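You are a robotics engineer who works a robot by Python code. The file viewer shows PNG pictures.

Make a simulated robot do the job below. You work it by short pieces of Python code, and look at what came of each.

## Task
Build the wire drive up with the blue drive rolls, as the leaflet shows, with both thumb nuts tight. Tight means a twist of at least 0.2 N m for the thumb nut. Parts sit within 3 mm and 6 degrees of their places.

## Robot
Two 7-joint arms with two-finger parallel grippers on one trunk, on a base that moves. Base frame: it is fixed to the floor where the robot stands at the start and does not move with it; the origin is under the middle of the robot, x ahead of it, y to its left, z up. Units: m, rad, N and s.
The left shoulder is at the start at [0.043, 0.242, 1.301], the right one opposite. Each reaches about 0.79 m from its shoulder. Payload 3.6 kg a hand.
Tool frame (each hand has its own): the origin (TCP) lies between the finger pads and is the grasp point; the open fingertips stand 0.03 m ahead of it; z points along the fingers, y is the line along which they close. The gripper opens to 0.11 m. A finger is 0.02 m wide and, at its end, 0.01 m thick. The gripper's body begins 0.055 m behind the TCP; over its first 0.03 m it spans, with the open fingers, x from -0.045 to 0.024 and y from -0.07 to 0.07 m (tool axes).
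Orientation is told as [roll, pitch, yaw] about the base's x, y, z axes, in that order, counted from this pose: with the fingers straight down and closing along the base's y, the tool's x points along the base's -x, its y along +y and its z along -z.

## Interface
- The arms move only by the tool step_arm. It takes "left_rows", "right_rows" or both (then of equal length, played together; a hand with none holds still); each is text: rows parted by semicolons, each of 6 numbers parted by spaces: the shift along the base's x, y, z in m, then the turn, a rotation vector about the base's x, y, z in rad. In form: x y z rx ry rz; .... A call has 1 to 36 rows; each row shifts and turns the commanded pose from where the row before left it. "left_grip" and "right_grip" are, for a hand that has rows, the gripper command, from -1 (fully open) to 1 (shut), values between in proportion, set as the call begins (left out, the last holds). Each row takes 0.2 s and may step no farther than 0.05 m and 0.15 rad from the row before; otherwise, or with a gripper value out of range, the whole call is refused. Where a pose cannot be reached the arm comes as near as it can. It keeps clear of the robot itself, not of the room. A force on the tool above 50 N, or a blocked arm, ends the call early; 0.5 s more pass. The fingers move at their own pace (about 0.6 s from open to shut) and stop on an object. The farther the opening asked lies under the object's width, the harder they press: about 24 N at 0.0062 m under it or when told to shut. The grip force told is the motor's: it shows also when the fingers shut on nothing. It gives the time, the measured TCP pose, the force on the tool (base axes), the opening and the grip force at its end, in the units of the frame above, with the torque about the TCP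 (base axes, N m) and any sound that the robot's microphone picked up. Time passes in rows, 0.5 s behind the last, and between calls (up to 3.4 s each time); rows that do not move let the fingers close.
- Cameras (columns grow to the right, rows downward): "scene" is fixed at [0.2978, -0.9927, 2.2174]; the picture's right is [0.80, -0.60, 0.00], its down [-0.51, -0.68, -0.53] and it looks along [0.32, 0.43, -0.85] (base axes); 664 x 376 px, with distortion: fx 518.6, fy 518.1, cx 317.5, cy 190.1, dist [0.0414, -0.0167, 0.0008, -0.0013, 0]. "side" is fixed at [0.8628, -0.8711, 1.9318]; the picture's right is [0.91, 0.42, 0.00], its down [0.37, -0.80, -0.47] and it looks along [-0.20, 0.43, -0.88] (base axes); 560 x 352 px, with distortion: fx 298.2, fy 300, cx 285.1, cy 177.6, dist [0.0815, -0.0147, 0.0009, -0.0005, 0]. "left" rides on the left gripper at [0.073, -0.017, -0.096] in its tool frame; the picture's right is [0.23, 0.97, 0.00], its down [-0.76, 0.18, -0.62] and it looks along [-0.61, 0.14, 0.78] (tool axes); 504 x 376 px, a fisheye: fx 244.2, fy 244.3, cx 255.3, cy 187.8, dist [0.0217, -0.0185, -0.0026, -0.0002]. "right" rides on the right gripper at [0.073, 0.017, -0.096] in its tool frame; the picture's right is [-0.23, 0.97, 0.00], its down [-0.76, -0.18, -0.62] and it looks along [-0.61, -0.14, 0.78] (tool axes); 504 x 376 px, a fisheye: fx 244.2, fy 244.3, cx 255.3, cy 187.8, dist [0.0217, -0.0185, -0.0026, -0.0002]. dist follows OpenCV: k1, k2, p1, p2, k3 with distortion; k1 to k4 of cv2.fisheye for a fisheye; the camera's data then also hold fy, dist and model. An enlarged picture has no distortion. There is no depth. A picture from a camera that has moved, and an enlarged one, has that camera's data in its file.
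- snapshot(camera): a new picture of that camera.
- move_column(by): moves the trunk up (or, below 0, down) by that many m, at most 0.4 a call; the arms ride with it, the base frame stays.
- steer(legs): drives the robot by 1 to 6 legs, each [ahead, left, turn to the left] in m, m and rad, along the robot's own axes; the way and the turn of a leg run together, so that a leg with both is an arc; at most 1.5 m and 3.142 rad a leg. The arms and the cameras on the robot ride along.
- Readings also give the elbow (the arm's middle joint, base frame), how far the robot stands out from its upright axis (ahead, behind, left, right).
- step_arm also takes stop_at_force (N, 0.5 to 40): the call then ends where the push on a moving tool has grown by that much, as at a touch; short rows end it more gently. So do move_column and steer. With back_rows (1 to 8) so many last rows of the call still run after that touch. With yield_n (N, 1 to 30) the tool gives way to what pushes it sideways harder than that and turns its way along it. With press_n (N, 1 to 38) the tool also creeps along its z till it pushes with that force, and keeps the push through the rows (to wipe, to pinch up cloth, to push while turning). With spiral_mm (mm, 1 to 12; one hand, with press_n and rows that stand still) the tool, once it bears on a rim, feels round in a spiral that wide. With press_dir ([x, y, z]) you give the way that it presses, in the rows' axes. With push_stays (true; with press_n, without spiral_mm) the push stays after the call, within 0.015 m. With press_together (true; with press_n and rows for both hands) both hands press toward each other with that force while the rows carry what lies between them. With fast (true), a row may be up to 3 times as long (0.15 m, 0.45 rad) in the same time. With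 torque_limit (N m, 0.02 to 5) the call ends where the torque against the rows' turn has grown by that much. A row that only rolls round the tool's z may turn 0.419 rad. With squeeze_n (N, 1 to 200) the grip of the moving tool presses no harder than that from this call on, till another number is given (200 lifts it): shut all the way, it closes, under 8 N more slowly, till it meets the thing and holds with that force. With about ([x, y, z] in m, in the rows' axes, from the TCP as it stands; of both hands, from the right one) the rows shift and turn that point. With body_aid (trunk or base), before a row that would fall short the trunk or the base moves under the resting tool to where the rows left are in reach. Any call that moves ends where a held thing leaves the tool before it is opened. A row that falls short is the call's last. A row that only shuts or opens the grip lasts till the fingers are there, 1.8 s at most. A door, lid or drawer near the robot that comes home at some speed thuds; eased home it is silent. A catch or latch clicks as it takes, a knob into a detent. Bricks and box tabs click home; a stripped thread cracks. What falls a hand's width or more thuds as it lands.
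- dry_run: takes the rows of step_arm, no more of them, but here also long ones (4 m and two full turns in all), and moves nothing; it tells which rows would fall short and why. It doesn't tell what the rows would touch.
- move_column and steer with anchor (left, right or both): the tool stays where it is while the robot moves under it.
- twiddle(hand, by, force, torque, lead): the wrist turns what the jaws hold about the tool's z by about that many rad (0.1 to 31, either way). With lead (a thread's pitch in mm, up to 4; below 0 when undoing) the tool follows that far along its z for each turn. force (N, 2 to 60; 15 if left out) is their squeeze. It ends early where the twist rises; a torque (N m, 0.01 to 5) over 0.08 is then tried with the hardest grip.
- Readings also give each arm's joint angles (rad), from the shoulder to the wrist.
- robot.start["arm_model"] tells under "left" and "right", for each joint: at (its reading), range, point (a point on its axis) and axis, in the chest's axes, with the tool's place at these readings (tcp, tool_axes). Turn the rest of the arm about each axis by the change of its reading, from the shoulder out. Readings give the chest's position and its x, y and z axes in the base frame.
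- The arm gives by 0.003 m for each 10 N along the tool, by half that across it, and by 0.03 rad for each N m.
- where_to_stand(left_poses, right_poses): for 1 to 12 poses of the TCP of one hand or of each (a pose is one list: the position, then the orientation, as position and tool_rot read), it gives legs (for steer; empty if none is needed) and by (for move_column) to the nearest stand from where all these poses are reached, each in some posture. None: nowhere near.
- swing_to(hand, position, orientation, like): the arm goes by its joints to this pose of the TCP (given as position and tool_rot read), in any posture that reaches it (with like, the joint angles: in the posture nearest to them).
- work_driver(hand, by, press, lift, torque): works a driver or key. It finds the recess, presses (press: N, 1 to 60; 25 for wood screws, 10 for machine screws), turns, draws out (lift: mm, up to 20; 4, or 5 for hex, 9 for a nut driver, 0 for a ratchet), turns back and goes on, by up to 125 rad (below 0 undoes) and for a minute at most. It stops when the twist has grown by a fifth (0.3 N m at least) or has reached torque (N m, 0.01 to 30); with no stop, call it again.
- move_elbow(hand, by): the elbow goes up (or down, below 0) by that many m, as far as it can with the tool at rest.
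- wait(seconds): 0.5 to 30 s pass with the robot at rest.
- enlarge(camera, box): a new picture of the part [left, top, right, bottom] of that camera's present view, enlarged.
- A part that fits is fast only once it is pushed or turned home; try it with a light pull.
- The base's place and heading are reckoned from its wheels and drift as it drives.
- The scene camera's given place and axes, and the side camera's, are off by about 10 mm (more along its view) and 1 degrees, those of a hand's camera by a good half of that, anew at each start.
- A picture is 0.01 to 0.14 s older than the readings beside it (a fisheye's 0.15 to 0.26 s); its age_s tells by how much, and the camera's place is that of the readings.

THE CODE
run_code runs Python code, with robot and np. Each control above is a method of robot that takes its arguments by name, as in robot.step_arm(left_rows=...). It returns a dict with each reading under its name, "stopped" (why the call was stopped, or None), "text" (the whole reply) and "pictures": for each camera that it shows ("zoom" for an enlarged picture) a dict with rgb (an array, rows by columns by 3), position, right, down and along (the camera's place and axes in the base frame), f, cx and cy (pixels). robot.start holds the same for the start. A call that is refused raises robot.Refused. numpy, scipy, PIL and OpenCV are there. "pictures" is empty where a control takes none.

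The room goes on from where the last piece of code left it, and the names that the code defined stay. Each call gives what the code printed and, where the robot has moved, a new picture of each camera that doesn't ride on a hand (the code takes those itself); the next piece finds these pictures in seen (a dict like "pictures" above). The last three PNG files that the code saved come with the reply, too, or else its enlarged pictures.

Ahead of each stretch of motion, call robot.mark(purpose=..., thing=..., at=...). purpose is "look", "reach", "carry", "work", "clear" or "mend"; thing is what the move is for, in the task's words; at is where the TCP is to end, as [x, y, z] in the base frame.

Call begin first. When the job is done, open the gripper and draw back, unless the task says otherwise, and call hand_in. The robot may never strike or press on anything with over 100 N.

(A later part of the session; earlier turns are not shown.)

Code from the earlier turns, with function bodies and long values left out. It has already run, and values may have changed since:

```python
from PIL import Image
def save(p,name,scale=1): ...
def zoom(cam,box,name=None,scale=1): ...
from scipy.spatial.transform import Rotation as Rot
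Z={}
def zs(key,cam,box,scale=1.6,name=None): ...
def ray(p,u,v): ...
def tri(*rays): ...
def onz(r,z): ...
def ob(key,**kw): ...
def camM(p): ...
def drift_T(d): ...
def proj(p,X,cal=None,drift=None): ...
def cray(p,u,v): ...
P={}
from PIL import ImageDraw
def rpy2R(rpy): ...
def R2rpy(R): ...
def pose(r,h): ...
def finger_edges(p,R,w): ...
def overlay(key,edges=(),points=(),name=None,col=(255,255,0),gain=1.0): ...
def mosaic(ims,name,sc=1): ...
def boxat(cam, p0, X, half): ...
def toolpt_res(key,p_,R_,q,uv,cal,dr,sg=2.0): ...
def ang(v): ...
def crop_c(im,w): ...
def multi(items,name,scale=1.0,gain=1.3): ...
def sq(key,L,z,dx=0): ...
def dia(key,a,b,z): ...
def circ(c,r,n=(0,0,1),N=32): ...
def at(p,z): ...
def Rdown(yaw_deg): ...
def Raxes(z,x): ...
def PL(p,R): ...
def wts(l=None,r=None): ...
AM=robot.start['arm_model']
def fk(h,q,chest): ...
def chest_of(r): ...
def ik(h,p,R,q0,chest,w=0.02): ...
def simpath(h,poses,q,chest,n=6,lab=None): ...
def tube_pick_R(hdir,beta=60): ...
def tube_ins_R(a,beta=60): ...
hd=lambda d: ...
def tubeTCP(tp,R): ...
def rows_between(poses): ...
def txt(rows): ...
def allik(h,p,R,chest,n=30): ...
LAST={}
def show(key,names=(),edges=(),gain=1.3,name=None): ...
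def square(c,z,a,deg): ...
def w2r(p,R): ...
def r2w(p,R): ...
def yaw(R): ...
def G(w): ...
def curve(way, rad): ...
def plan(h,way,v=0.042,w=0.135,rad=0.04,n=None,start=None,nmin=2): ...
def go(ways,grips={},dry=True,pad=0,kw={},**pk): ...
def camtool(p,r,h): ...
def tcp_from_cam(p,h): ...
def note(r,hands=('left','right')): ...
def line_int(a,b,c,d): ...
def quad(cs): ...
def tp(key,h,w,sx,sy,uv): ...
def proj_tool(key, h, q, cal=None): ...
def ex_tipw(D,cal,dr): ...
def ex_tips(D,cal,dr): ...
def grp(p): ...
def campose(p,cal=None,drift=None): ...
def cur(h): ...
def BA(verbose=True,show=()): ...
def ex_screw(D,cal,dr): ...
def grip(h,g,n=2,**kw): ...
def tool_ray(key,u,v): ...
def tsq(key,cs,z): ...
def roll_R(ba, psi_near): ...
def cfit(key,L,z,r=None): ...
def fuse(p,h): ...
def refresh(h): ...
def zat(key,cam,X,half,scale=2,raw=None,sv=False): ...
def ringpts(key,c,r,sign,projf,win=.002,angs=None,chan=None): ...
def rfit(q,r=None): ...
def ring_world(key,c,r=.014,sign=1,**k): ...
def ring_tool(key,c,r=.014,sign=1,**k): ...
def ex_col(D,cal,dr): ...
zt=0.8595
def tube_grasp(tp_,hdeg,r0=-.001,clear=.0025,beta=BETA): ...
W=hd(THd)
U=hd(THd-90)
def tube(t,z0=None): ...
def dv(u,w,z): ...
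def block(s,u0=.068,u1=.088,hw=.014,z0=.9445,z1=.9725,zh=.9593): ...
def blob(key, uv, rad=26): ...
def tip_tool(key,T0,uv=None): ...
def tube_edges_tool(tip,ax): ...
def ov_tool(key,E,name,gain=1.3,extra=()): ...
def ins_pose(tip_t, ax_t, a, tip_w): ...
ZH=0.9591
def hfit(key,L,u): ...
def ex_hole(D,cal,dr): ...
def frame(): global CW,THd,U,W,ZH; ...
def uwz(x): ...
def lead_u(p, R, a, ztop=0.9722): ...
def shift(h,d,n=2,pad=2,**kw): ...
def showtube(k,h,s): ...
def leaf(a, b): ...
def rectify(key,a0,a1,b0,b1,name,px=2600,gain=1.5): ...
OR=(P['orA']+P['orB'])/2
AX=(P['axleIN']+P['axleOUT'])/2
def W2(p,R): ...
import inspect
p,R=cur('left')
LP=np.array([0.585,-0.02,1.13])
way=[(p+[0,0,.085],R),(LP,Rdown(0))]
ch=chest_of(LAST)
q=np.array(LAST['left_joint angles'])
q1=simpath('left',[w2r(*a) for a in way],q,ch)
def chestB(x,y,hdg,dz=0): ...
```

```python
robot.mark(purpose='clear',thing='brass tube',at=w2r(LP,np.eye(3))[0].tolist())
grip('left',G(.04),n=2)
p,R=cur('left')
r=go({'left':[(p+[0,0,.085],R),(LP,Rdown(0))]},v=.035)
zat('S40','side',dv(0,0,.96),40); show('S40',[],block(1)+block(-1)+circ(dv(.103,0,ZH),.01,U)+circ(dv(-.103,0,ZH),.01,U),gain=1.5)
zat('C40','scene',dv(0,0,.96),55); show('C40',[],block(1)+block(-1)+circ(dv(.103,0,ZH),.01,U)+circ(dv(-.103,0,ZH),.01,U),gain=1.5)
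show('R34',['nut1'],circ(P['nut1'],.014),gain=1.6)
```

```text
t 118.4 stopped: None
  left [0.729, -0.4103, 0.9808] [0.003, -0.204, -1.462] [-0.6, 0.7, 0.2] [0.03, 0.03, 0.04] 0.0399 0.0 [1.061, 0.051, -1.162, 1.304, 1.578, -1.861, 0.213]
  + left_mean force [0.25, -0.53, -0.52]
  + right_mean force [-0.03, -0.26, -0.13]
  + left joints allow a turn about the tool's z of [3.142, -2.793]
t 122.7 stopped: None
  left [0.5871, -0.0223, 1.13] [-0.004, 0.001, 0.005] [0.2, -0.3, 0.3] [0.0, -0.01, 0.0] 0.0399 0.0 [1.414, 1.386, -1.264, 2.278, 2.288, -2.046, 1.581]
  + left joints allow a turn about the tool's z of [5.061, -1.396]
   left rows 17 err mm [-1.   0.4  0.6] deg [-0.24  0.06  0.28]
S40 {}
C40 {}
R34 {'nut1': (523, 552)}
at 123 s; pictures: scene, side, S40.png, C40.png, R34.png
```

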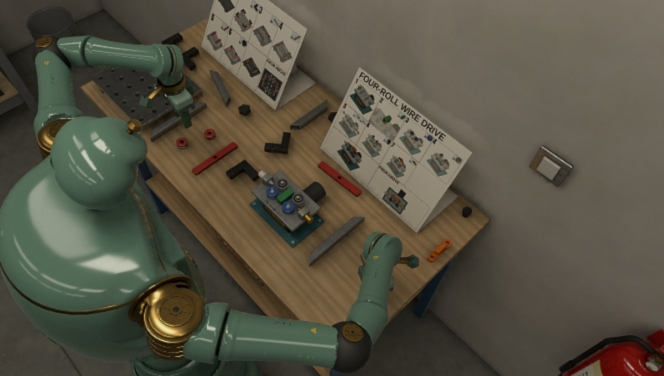

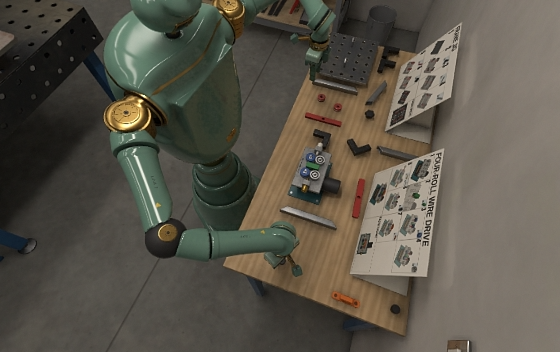

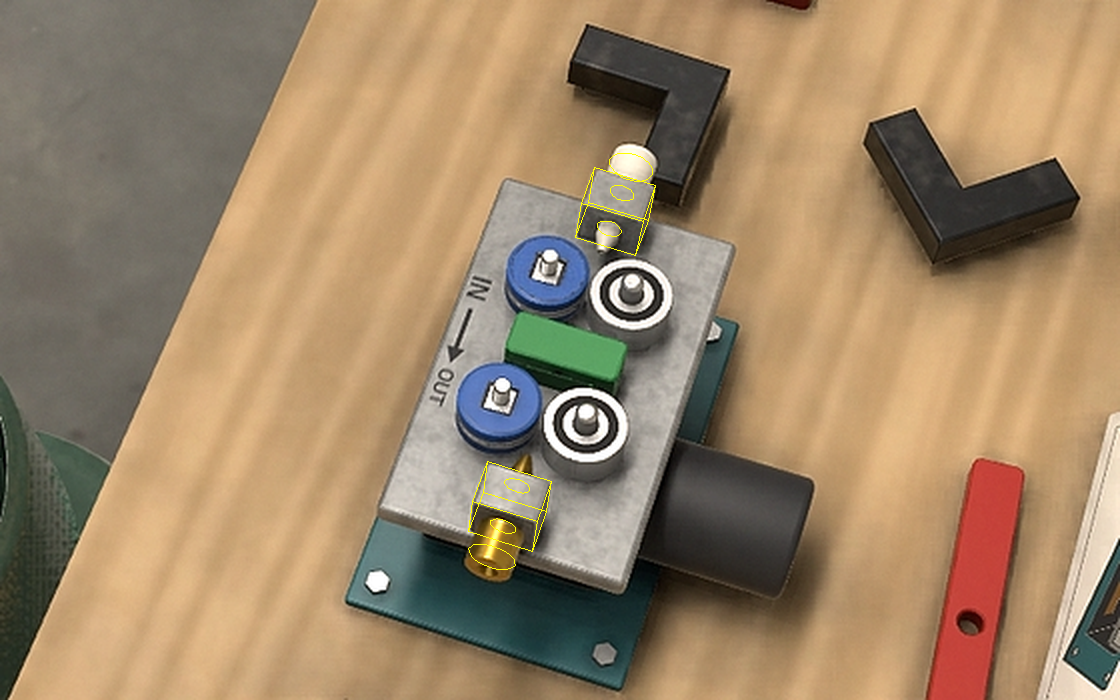

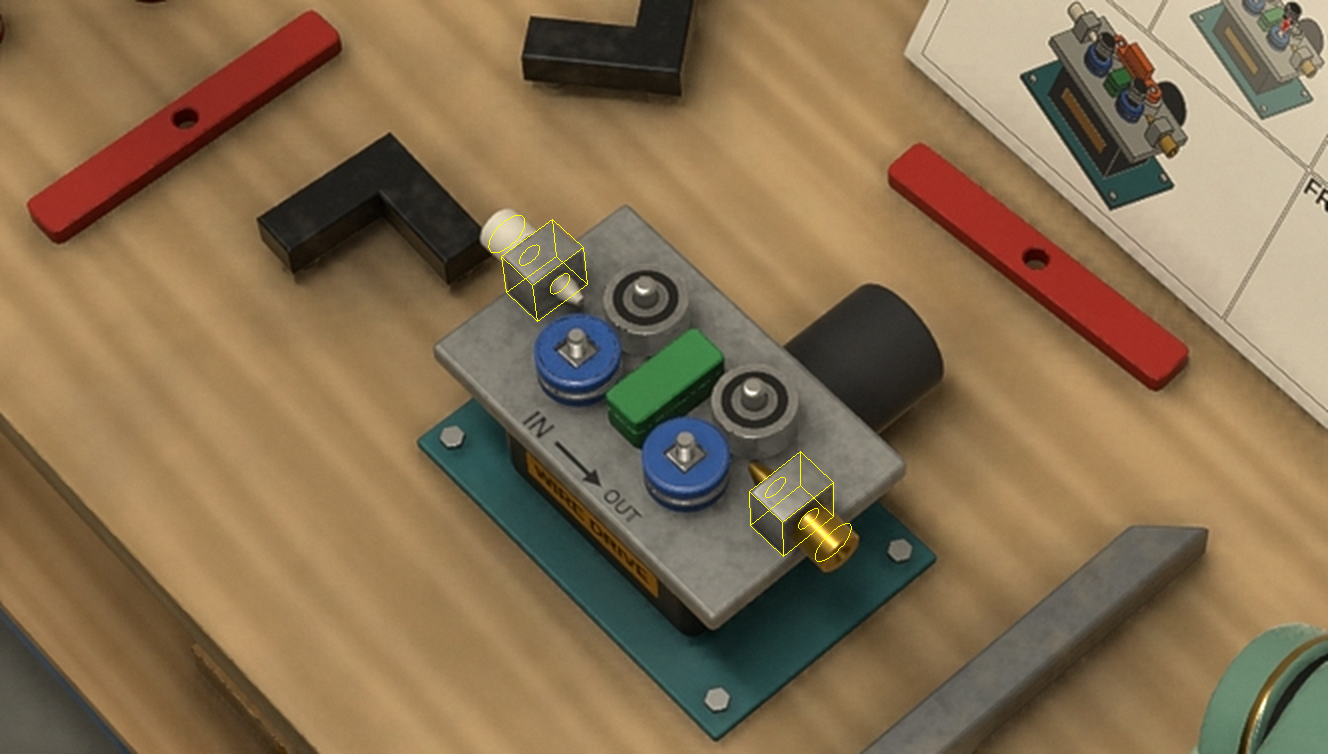

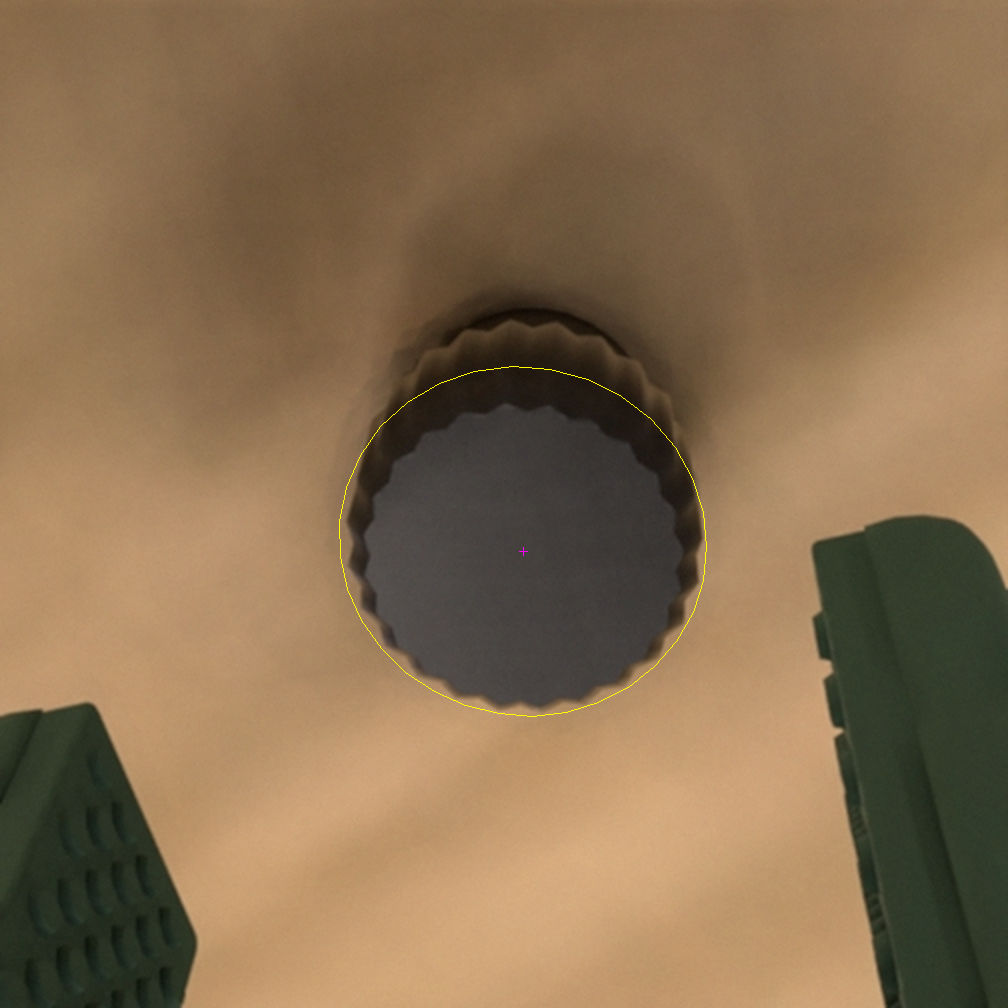

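```python
ob('R34',nut1=(524,556))
BA(2,show=['nut1'])
zat('R35','right',P['nut1'],60); show('R35',['nut1'],circ(P['nut1'],.0125),gain=1.6)
p,R=cur('right'); print(p,yaw(R),R[:,2],P['nut1'])
```

```text
res R16 bear2b [3.2 0.9]
cost 117.6 667 drift [array([-0.0033,  0.0019, -0.0033])]
nut1 [ 0.7543 -0.6611  0.8865] [0.8 0.9 0.6]
R35 {'nut1': (516, 557)}
[ 0.7529 -0.6582  0.9439] 160.51973893681634 [-0.0006  0.0078 -1.    ] [ 0.7543 -0.6611  0.8865]
at 123 s; pictures: R35.png
```

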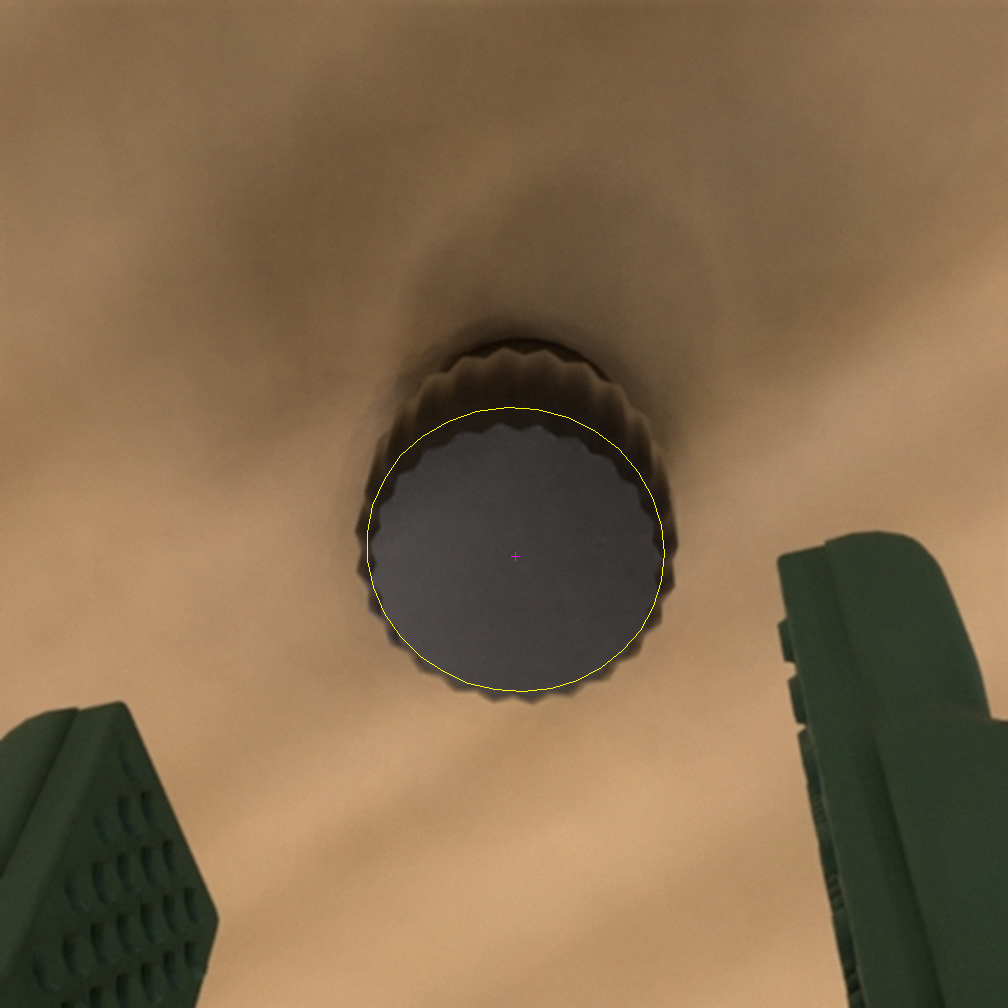

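```python
ob('R35',nut1=(517,561)); BA(0)
tg=at(P['nut1'],0.8995)
robot.mark(purpose='reach',thing='thumb nut',at=w2r(tg,np.eye(3))[0].tolist())
r=go({'right':[(tg,Rdown(-200))]},v=.02)
zat('R36','right',P['nut1'],75); show('R36',['nut1'],circ(P['nut1'],.012),gain=1.6)
print(cur('right')[0],P['nut1'])
```

```text
t 123.9 stopped: None
  right [0.7585, -0.6629, 0.9014] [-0.002, 0.002, 2.796] [-0.1, 0.2, 0.3] [0.0, 0.02, 0.0] 0.0457 0.2 [1.309, 0.744, -1.745, 1.321, -2.094, 1.332, 0.6]
  + right joints allow a turn about the tool's z of [2.793, -3.665]
   right rows 4 err mm [-0.7 -0.2  0.9] deg [ 0.06 -0.16 -0.12]
R36 {'nut1': (525, 535)}
[ 0.7535 -0.6612  0.9004] [ 0.7543 -0.661   0.8865]
at 124 s; pictures: scene, side, R36.png
```

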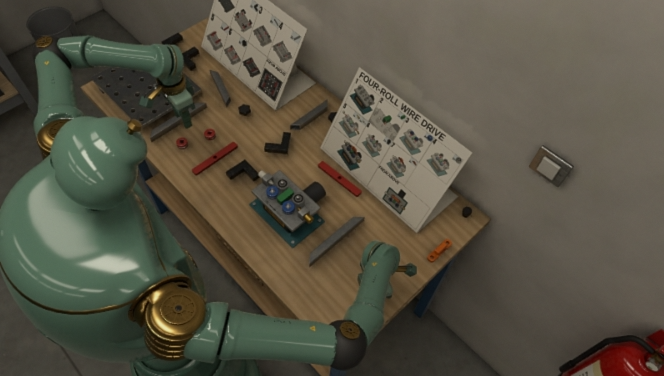

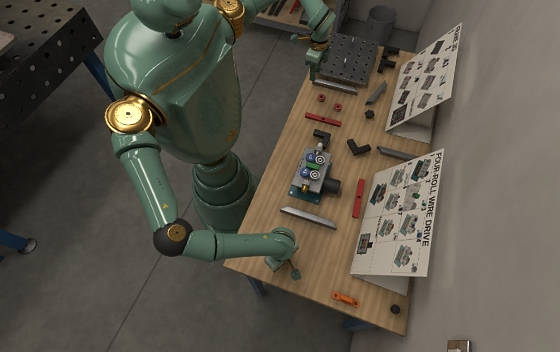

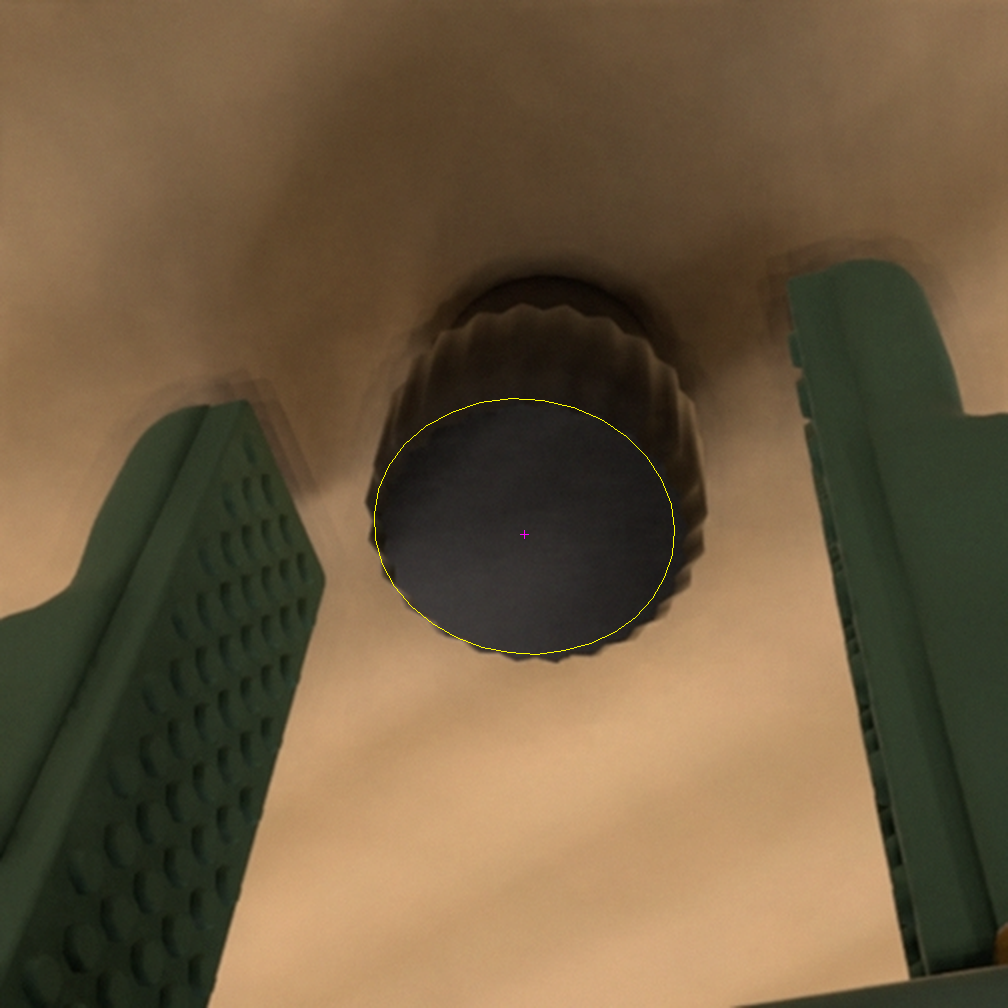

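```python
c=onz(tool_ray('R36',532,540),.0139); print(c)
ob('R36',nut1=(532,540)); BA(2,show=['nut1']); p,R=cur('right'); print(p,R.T@(P['nut1']-p))
if abs(c[0])<.0013:
    grip('right',1,n=2)
    p=zat('R37','right',P['nut1'],75)
    im=Image.fromarray(np.clip(np.asarray(p['rgb']).astype(float)*2.2,0,255).astype('uint8')).resize((1008,1008),Image.LANCZOS); d=ImageDraw.Draw(im)
    for a,b in circ([0,0,.0139],.012)+circ([0,0,.0409],.011): d.line([tuple(proj_tool('R37','right',a)),tuple(proj_tool('R37','right',b))],fill=(255,255,0))
    im.save('R37.png')
```

```text
[-0.0001 -0.      0.0139]
  res R16 bear2b [3.2 0.9]
cost 117.9 677 drift [array([-0.0034,  0.0019, -0.0032])]
nut1 [ 0.7542 -0.6611  0.8866] [0.8 0.9 0.6]
[ 0.7541 -0.661   0.9002] [0.0001 0.     0.0136]
t 124.6 stopped: None
  right [0.7583, -0.6627, 0.9003] [0.0, 0.002, 2.796] [-0.7, 0.7, -0.1] [0.01, 0.0, -0.02] 0.026 24.0 [1.309, 0.744, -1.745, 1.321, -2.094, 1.332, 0.602]
  + left_mean force [0.16, -0.08, -0.17]
  + right_mean force [0.11, -0.16, 0.21]
  + right joints allow a turn about the tool's z of [2.793, -3.665]
at 125 s; pictures: scene, side, R37.png
```

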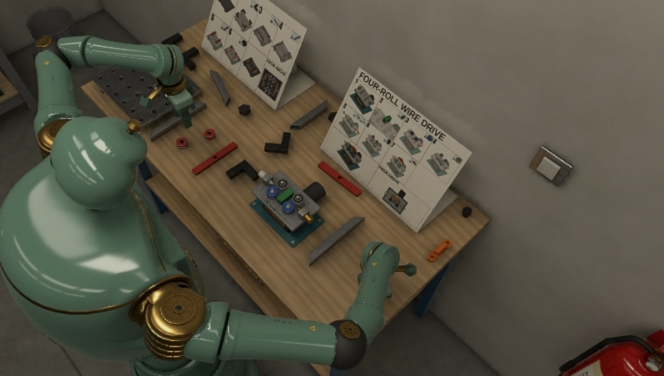

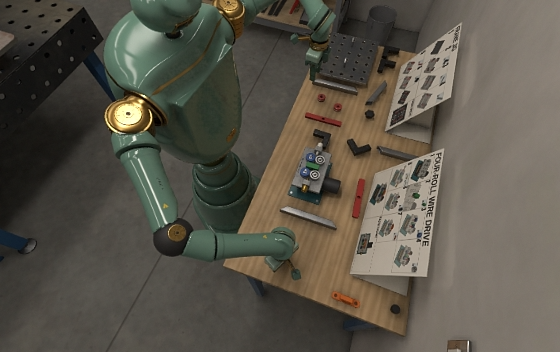

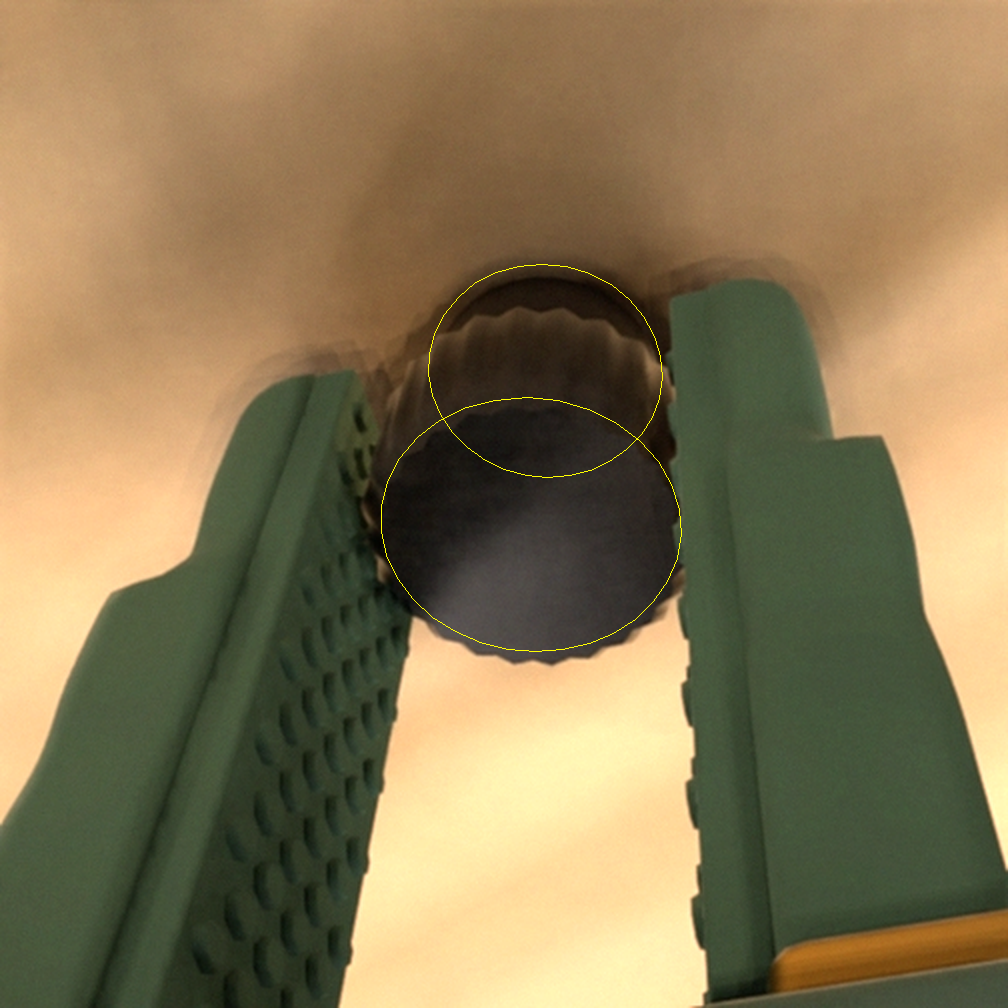

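```python
ch=chest_of(LAST); q=np.array(LAST['right_joint angles']); p,R=cur('right'); print(p)
NB=p[2]-zt; print('nut bottom in tool',NB)
sI=P['shaftIN']
print(np.round(AM['right']['range'],2))
for yw in (-160,-120,-83.7,-50):
    print(yw); simpath('right',[w2r(*a) for a in [(at(p,1.0),Rdown(-180)),(at(sI,1.05),Rdown(yw)),(at(sI,1.006),Rdown(yw))]],q,ch)
```

```text
[ 0.7536 -0.661   0.8999]
nut bottom in tool 0.04038612284149434
[[-1.15  2.97]
 [-0.4   2.57]
 [-2.57  2.57]
 [ 0.03  2.51]
 [-2.86  2.86]
 [-2.86  2.86]
 [-3.    3.  ]]
-160
0 [ 1.54  0.83 -1.79  1.5  -2.06  1.52  0.23] err 0.0000 0.000 elbow [ 0.53 -0.81  1.27]
1 [ 1.59 -0.06 -1.72  1.29 -2.08  1.7   0.49] err 0.0000 0.000 elbow [ 0.61 -0.55  1.28]
2 [ 1.51 -0.07 -1.76  1.25 -2.12  1.63  0.5 ] err 0.0000 0.000 elbow [ 0.6  -0.55  1.26]
-120
0 [ 1.54  0.83 -1.79  1.5  -2.06  1.52  0.23] err 0.0000 0.000 elbow [ 0.53 -0.81  1.27]
1 [ 1.64 -0.07 -1.78  1.29 -2.    1.64 -0.19] err 0.0000 0.000 elbow [ 0.61 -0.55  1.3 ]
2 [ 1.55 -0.08 -1.82  1.25 -2.04  1.57 -0.17] err 0.0000 0.000 elbow [ 0.6  -0.55  1.27]
-83.7
0 [ 1.54  0.83 -1.79  1.5  -2.06  1.52  0.23] err 0.0000 0.000 elbow [ 0.53 -0.81  1.27]
1 [ 1.67 -0.07 -1.83  1.29 -1.94  1.59 -0.8 ] err 0.0000 0.000 elbow [ 0.61 -0.55  1.3 ]
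2 [ 1.58 -0.09 -1.86  1.25 -1.97  1.52 -0.79] err 0.0000 0.000 elbow [ 0.6  -0.55  1.28]
-50
0 [ 1.54  0.83 -1.79  1.5  -2.06  1.52  0.23] err 0.0000 0.000 elbow [ 0.53 -0.81  1.27]
1 [ 1.69 -0.08 -1.86  1.29 -1.89  1.55 -1.38] err 0.0000 0.000 elbow [ 0.61 -0.55  1.31]
2 [ 1.61 -0.1  -1.9   1.25 -1.92  1.49 -1.36] err 0.0000 0.000 elbow [ 0.6  -0.54  1.28]
at 125 s; pictures: none, as the robot has not moved
```

```python
tg=at(sI,0.9777+NB+.026)
robot.mark(purpose='carry',thing='thumb nut',at=w2r(at(sI,0.9777+NB),np.eye(3))[0].tolist())
way=[(at(p,.965),Rdown(-195)),(np.array([.725,-.48,1.065]),Rdown(-140)),(at(sI,1.066),Rdown(-86)),(tg,Rdown(-83.7))]
r=go({'right':way},v=.034,rad=.06)
def shownut(key,h,stud,half=85,gain=1.7,zb=None):
    zb=zb or NB
    zat(key,h,at(stud,.98),half)
    im=overlay(key,circ(stud,.004)+circ(at(stud,.966),.018),[stud,P['axleIN'],P['axleOUT'],P['shaftIN'],P['shaftOUT']],gain=gain); d=ImageDraw.Draw(im)
    for a,b in circ([0,0,zb-.027],.012)+circ([0,0,zb],.011): d.line([tuple(proj_tool(key,h,a)),tuple(proj_tool(key,h,b))],fill=(0,255,255))
    im.save(key+'.png'); print({n:np.round(proj(Z[key],P[n])) for n in ('axleIN','axleOUT','shaftIN','shaftOUT')})
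shownut('R38','right',sI,half=100)
```

```text
t 128.8 stopped: None
  right [0.6949, -0.2837, 1.0448] [0.001, -0.001, -1.454] [1.1, -0.6, -0.1] [0.01, 0.01, -0.01] 0.026 24.2 [1.667, -0.08, -1.838, 1.29, -1.929, 1.576, -0.803]
  + right joints allow a turn about the tool's z of [4.189, -2.094]
   right rows 19 err mm [ 0.2 -1.   0.4] deg [ 0.04 -0.04  0.26]
{'axleIN': array([755., 540.]), 'axleOUT': array([793., 860.]), 'shaftIN': array([534., 588.]), 'shaftOUT': array([616., 891.])}
at 129 s; pictures: scene, side, R38.png
```

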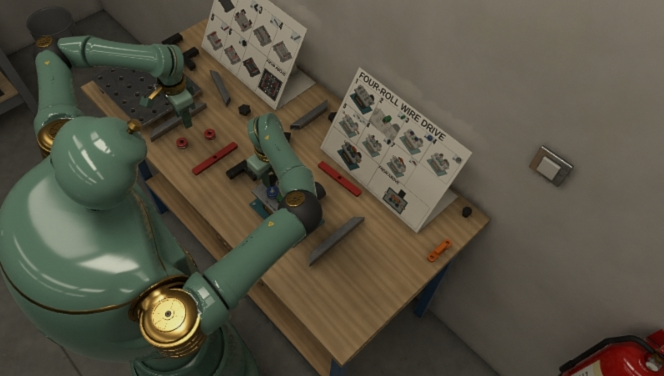

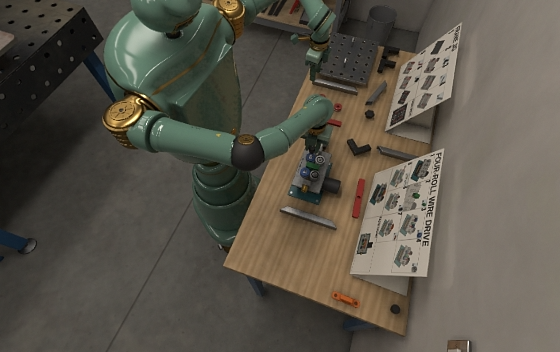

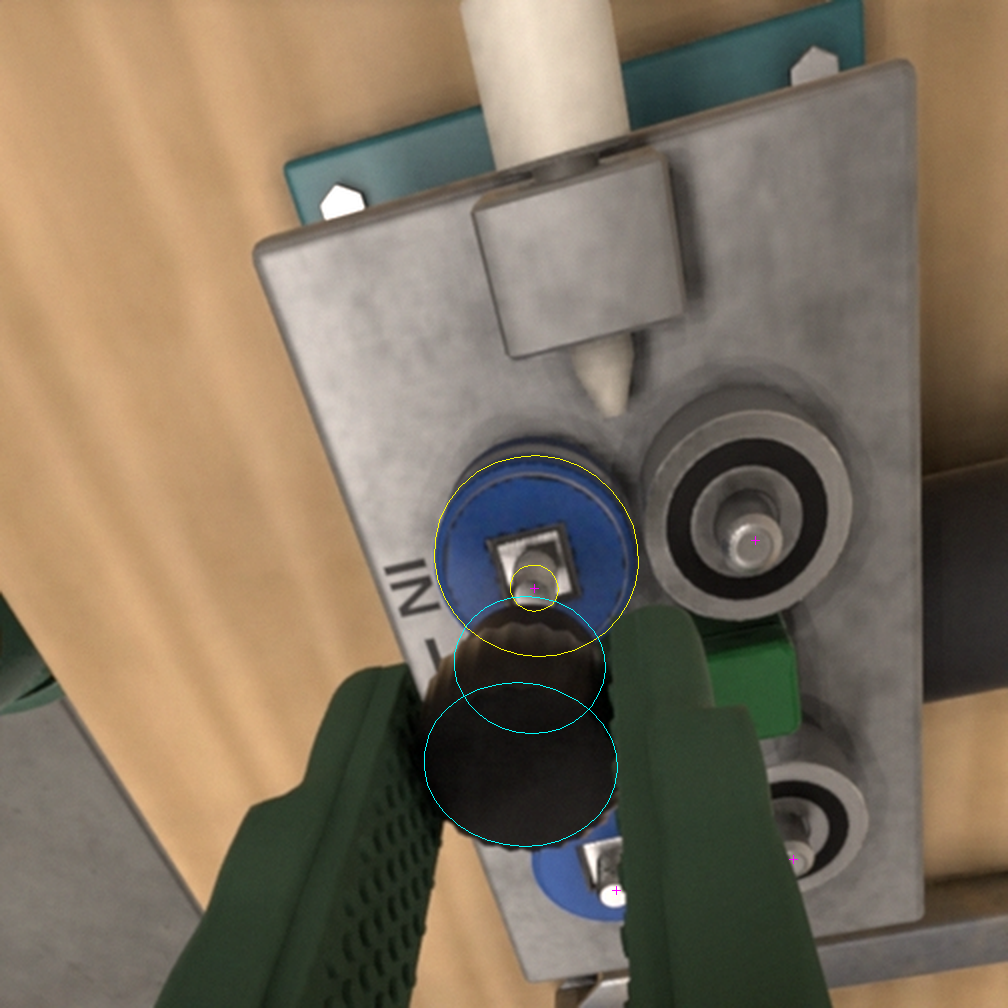

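```python
zat('R39','right',(P['shaftIN']+P['axleIN'])/2,42); show('R39',['shaftIN','axleIN'],circ(P['shaftIN'],.004)+circ(P['axleIN'],.004),gain=1.7)
zat('R40','right',dv(-.088,0,.96),40); show('R40',[],block(-1)+circ(dv(-.088,0,ZH),.01,U),gain=1.5)
```

```text
R39 {'shaftIN': (200, 606), 'axleIN': (794, 477)}
R40 {}
at 129 s; pictures: R39.png, R40.png
```

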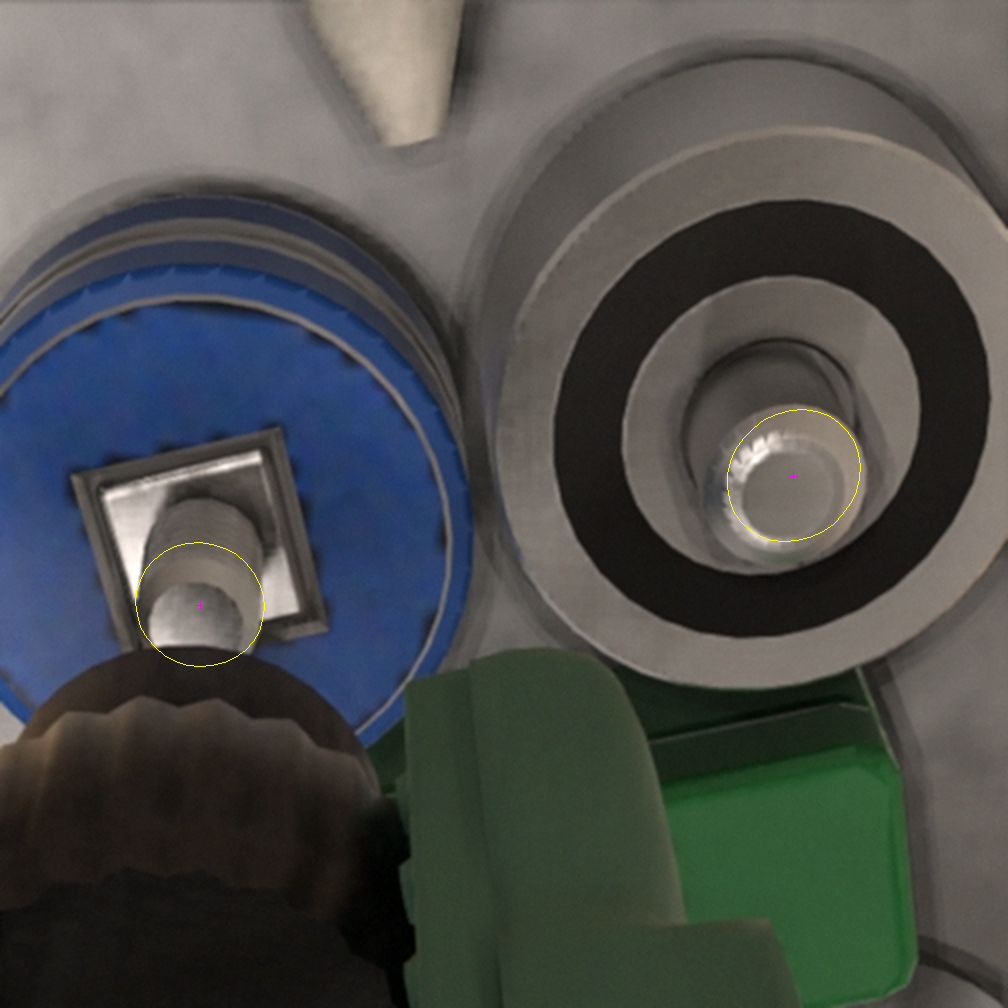

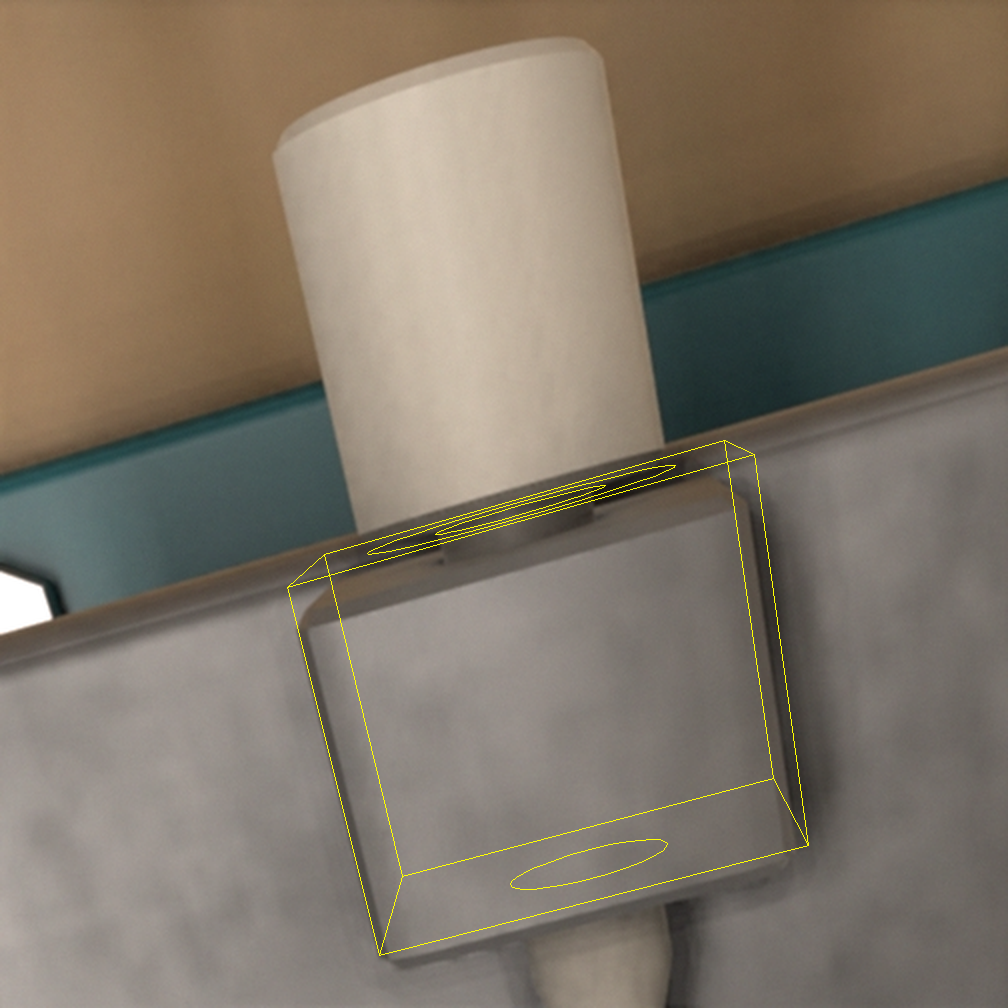

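```python
ob('R39',shaftIN=(194,626),axleIN=(787,493)); ob('R38',axleOUT=(793,861),shaftOUT=(613,895))
BA(2,show=['shaftIN','axleIN','shaftOUT','axleOUT']); frame()
print('white tip',uwz(onz(cray(Z['R39'],413,141),ZH)))
for nm,uv,z in [('head end L',(358,533),ZH),('head end R',(665,442),ZH),('shank/block L',(445,562),ZH),('shank/block R',(594,520),ZH),('head outer L',(275,152),ZH),('head outer R',(604,58),ZH),('block top outer edge',(520,565),.9725)]:
    print(nm,uwz(onz(cray(Z['R40'],*uv),z)))
zat('R41','right',dv(-.088,0,.962),24); show('R41',[],[],gain=2.2)
zat('S41','side',dv(-.075,0,.96),14); show('S41',[],[],gain=1.2)
print(uwz(cur('right')[0]), uwz(campose(Z['R41'])[0]))
```

```text
res R16 bear2b [3.3 0.9]
cost 122.1 688 drift [array([-0.0034,  0.002 , -0.0032])]
axleIN [ 0.7287 -0.2772  0.9775] [0.6 0.8 0.5]
axleOUT [ 0.7363 -0.3446  0.9773] [0.6 0.8 0.5]
shaftIN [ 0.6919 -0.2812  0.9775] [0.6 0.8 0.5]
shaftOUT [ 0.6993 -0.3487  0.9773] [0.6 0.8 0.4]
white tip [-0.0538  0.0001  0.9591]
head end L [-0.09   -0.0097  0.9591]
head end R [-0.0901  0.0102  0.9591]
shank/block L [-0.0873 -0.0047  0.9591]
shank/block R [-0.0873  0.005   0.9591]
head outer L [-0.1082 -0.0093  0.9591]
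head outer R [-0.1079  0.0101  0.9591]
block top outer edge [-0.0868  0.0003  0.9725]
R41 {}
S41 {}
[-0.0338 -0.0179  1.0444] [-0.0957  0.0042  1.1314]
at 129 s; pictures: R41.png, S41.png
```

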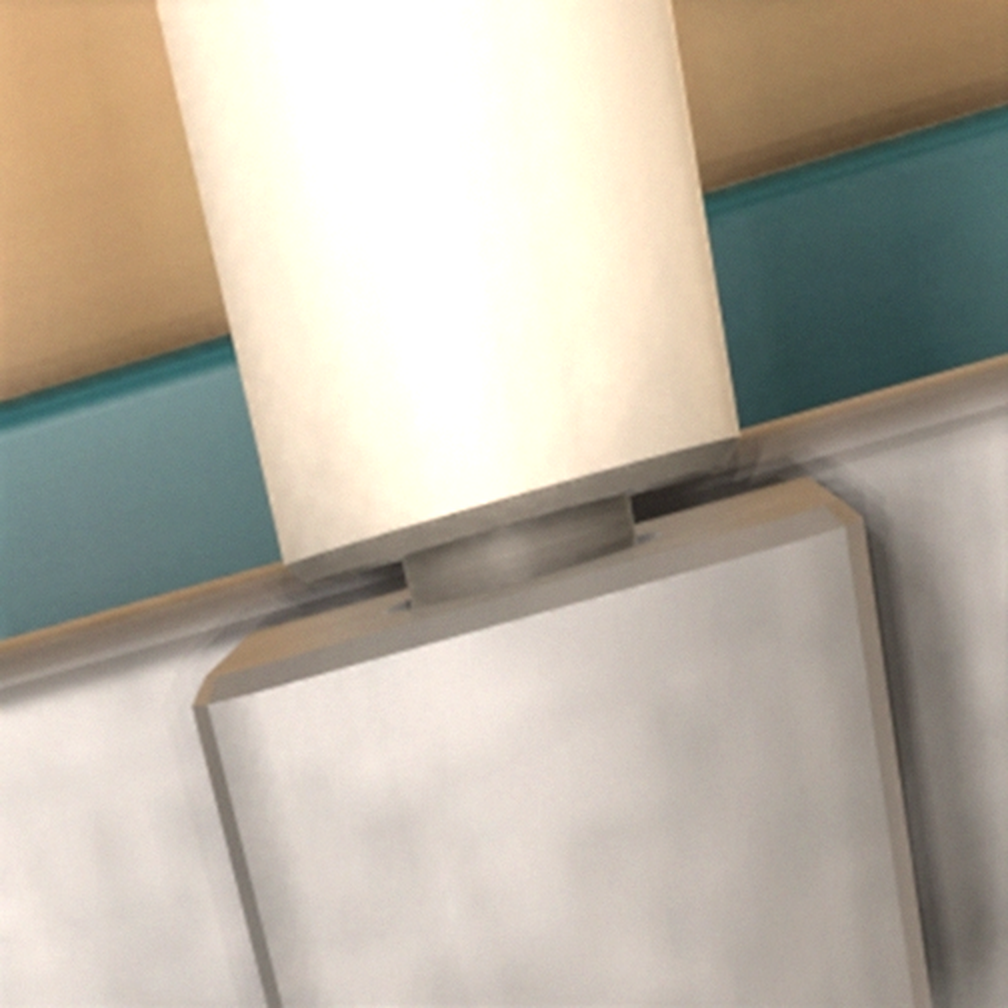

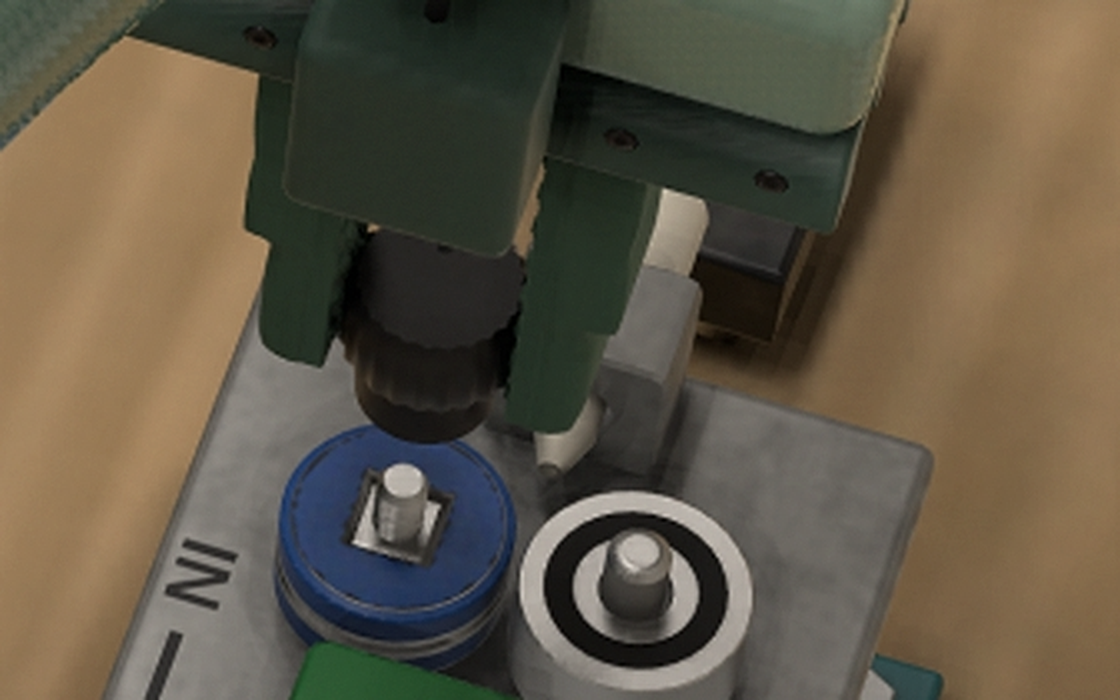

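```python
def tubemodel(s,gap=0):
    u0=.0873+gap; E=circ(dv(s*(u0+.001),0,ZH),.01,U)+circ(dv(s*(u0+.019),0,ZH),.01,U)+circ(dv(s*(u0+.02),0,ZH),.009,U)+circ(dv(s*(u0-.0352),0,ZH),.002,U)
    return E
zat('S42','side',dv(.08,0,.96),12); show('S42',[],tubemodel(1)+block(1),gain=1.3)
im=overlay('C40',tubemodel(1)+tubemodel(-1),gain=1.3)
a=im.crop((720,430,880,590)).resize((800,800),Image.LANCZOS); b=im.crop((460,180,620,340)).resize((800,800),Image.LANCZOS)
o=Image.new('RGB',(1600,800)); o.paste(a,(0,0)); o.paste(b,(800,0)); o.save('C40c.png')
print(P['holeOUTout'],uwz(P['holeOUTout']),uwz(P['holeOUTin']),uwz(P['holeINin']))
```

```text
S42 {}
[ 0.7236 -0.4003  0.9591] [ 0.0879 -0.0001  0.9591] [ 0.068  -0.0001  0.9591] [-0.068  -0.      0.9591]
at 129 s; pictures: S42.png, C40c.png
```

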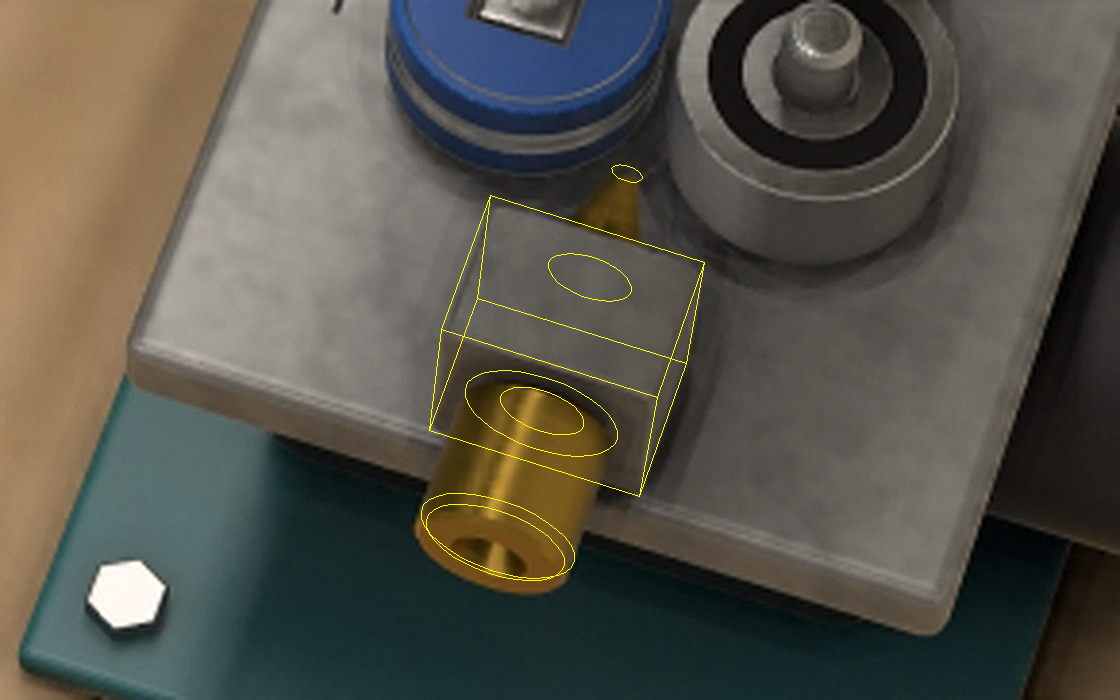

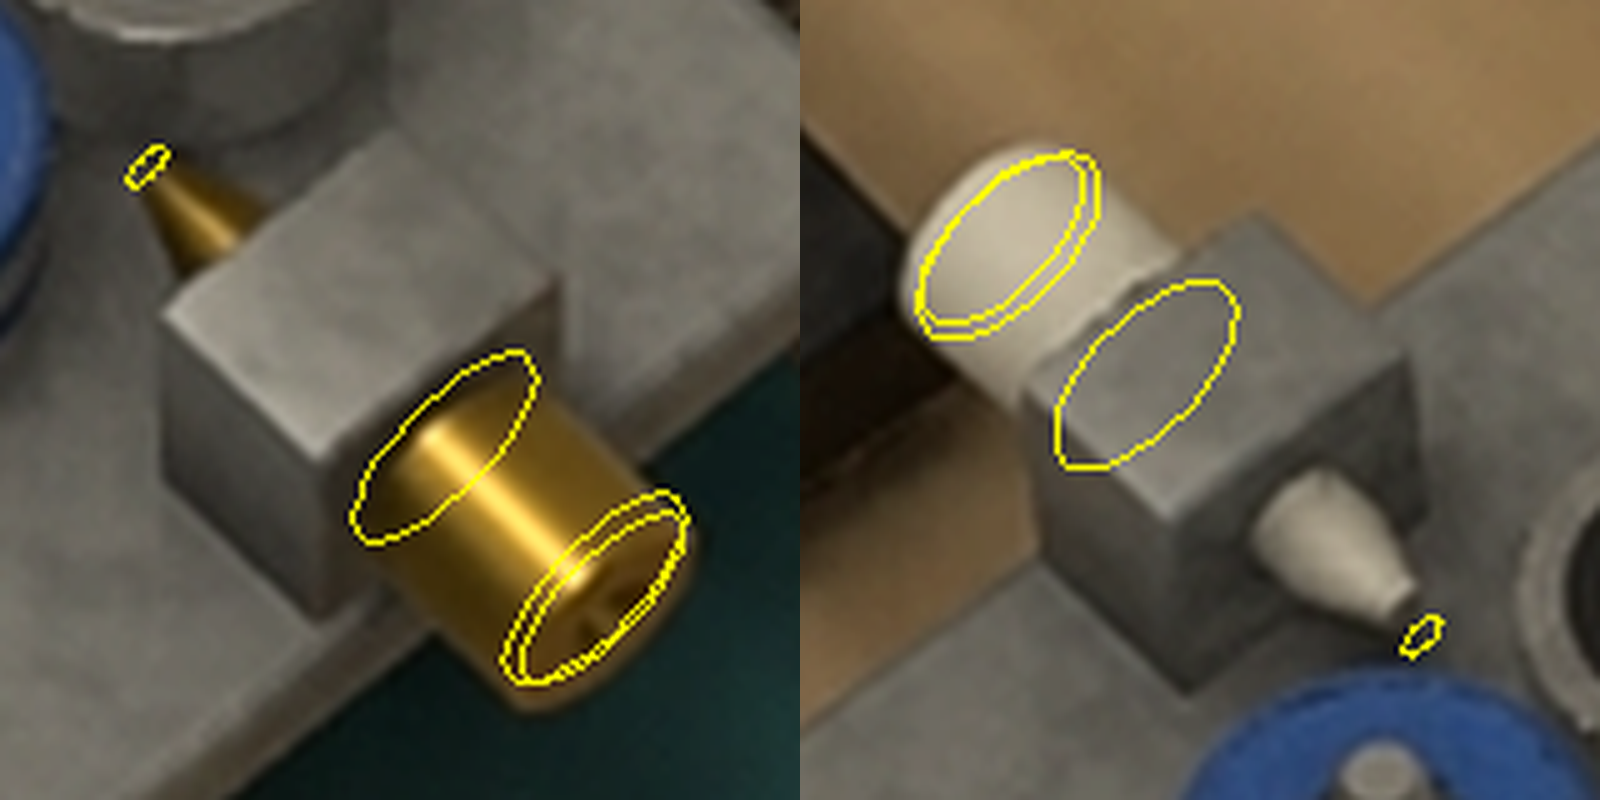

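```python
al=np.radians(55); zax=np.sin(al)*U+np.array([0,0,-np.cos(al)])
RP=Raxes(zax,-W); print(RP)
up=np.cos(al)*U+np.array([0,0,np.sin(al)])
def pushpose(u): return dv(u,0,ZH)-.009*up-.03*zax
pre=pushpose(-.109-.008)
wayp=[(pre-.035*U+[0,0,.025],RP),(pre,RP)]
go({'left':wayp},dry='only',v=.035)
go({'left':wayp+[(pushpose(-.103),RP)]},dry='only',v=.035)
simpath('left',[w2r(*a) for a in wayp],np.array(LAST['left_joint angles']),chest_of(LAST)); print(pre,uwz(pre))
```

```text
[[-0.994  -0.063   0.0899]
 [-0.1098  0.5701 -0.8142]
 [-0.     -0.8192 -0.5736]]
DRY 11 every row is in reach
DRY 11 every row is in reach
0 [ 0.82  1.06 -1.11  1.64  2.43 -1.05  0.47] err 0.0000 0.000 elbow [0.43 0.14 1.18]
1 [ 0.81  0.96 -1.15  1.61  2.34 -0.98  0.48] err 0.0000 0.000 elbow [0.44 0.12 1.16]
[ 0.6979 -0.1671  0.9689] [-0.1467  0.      0.9689]
at 129 s; pictures: scene, side
```

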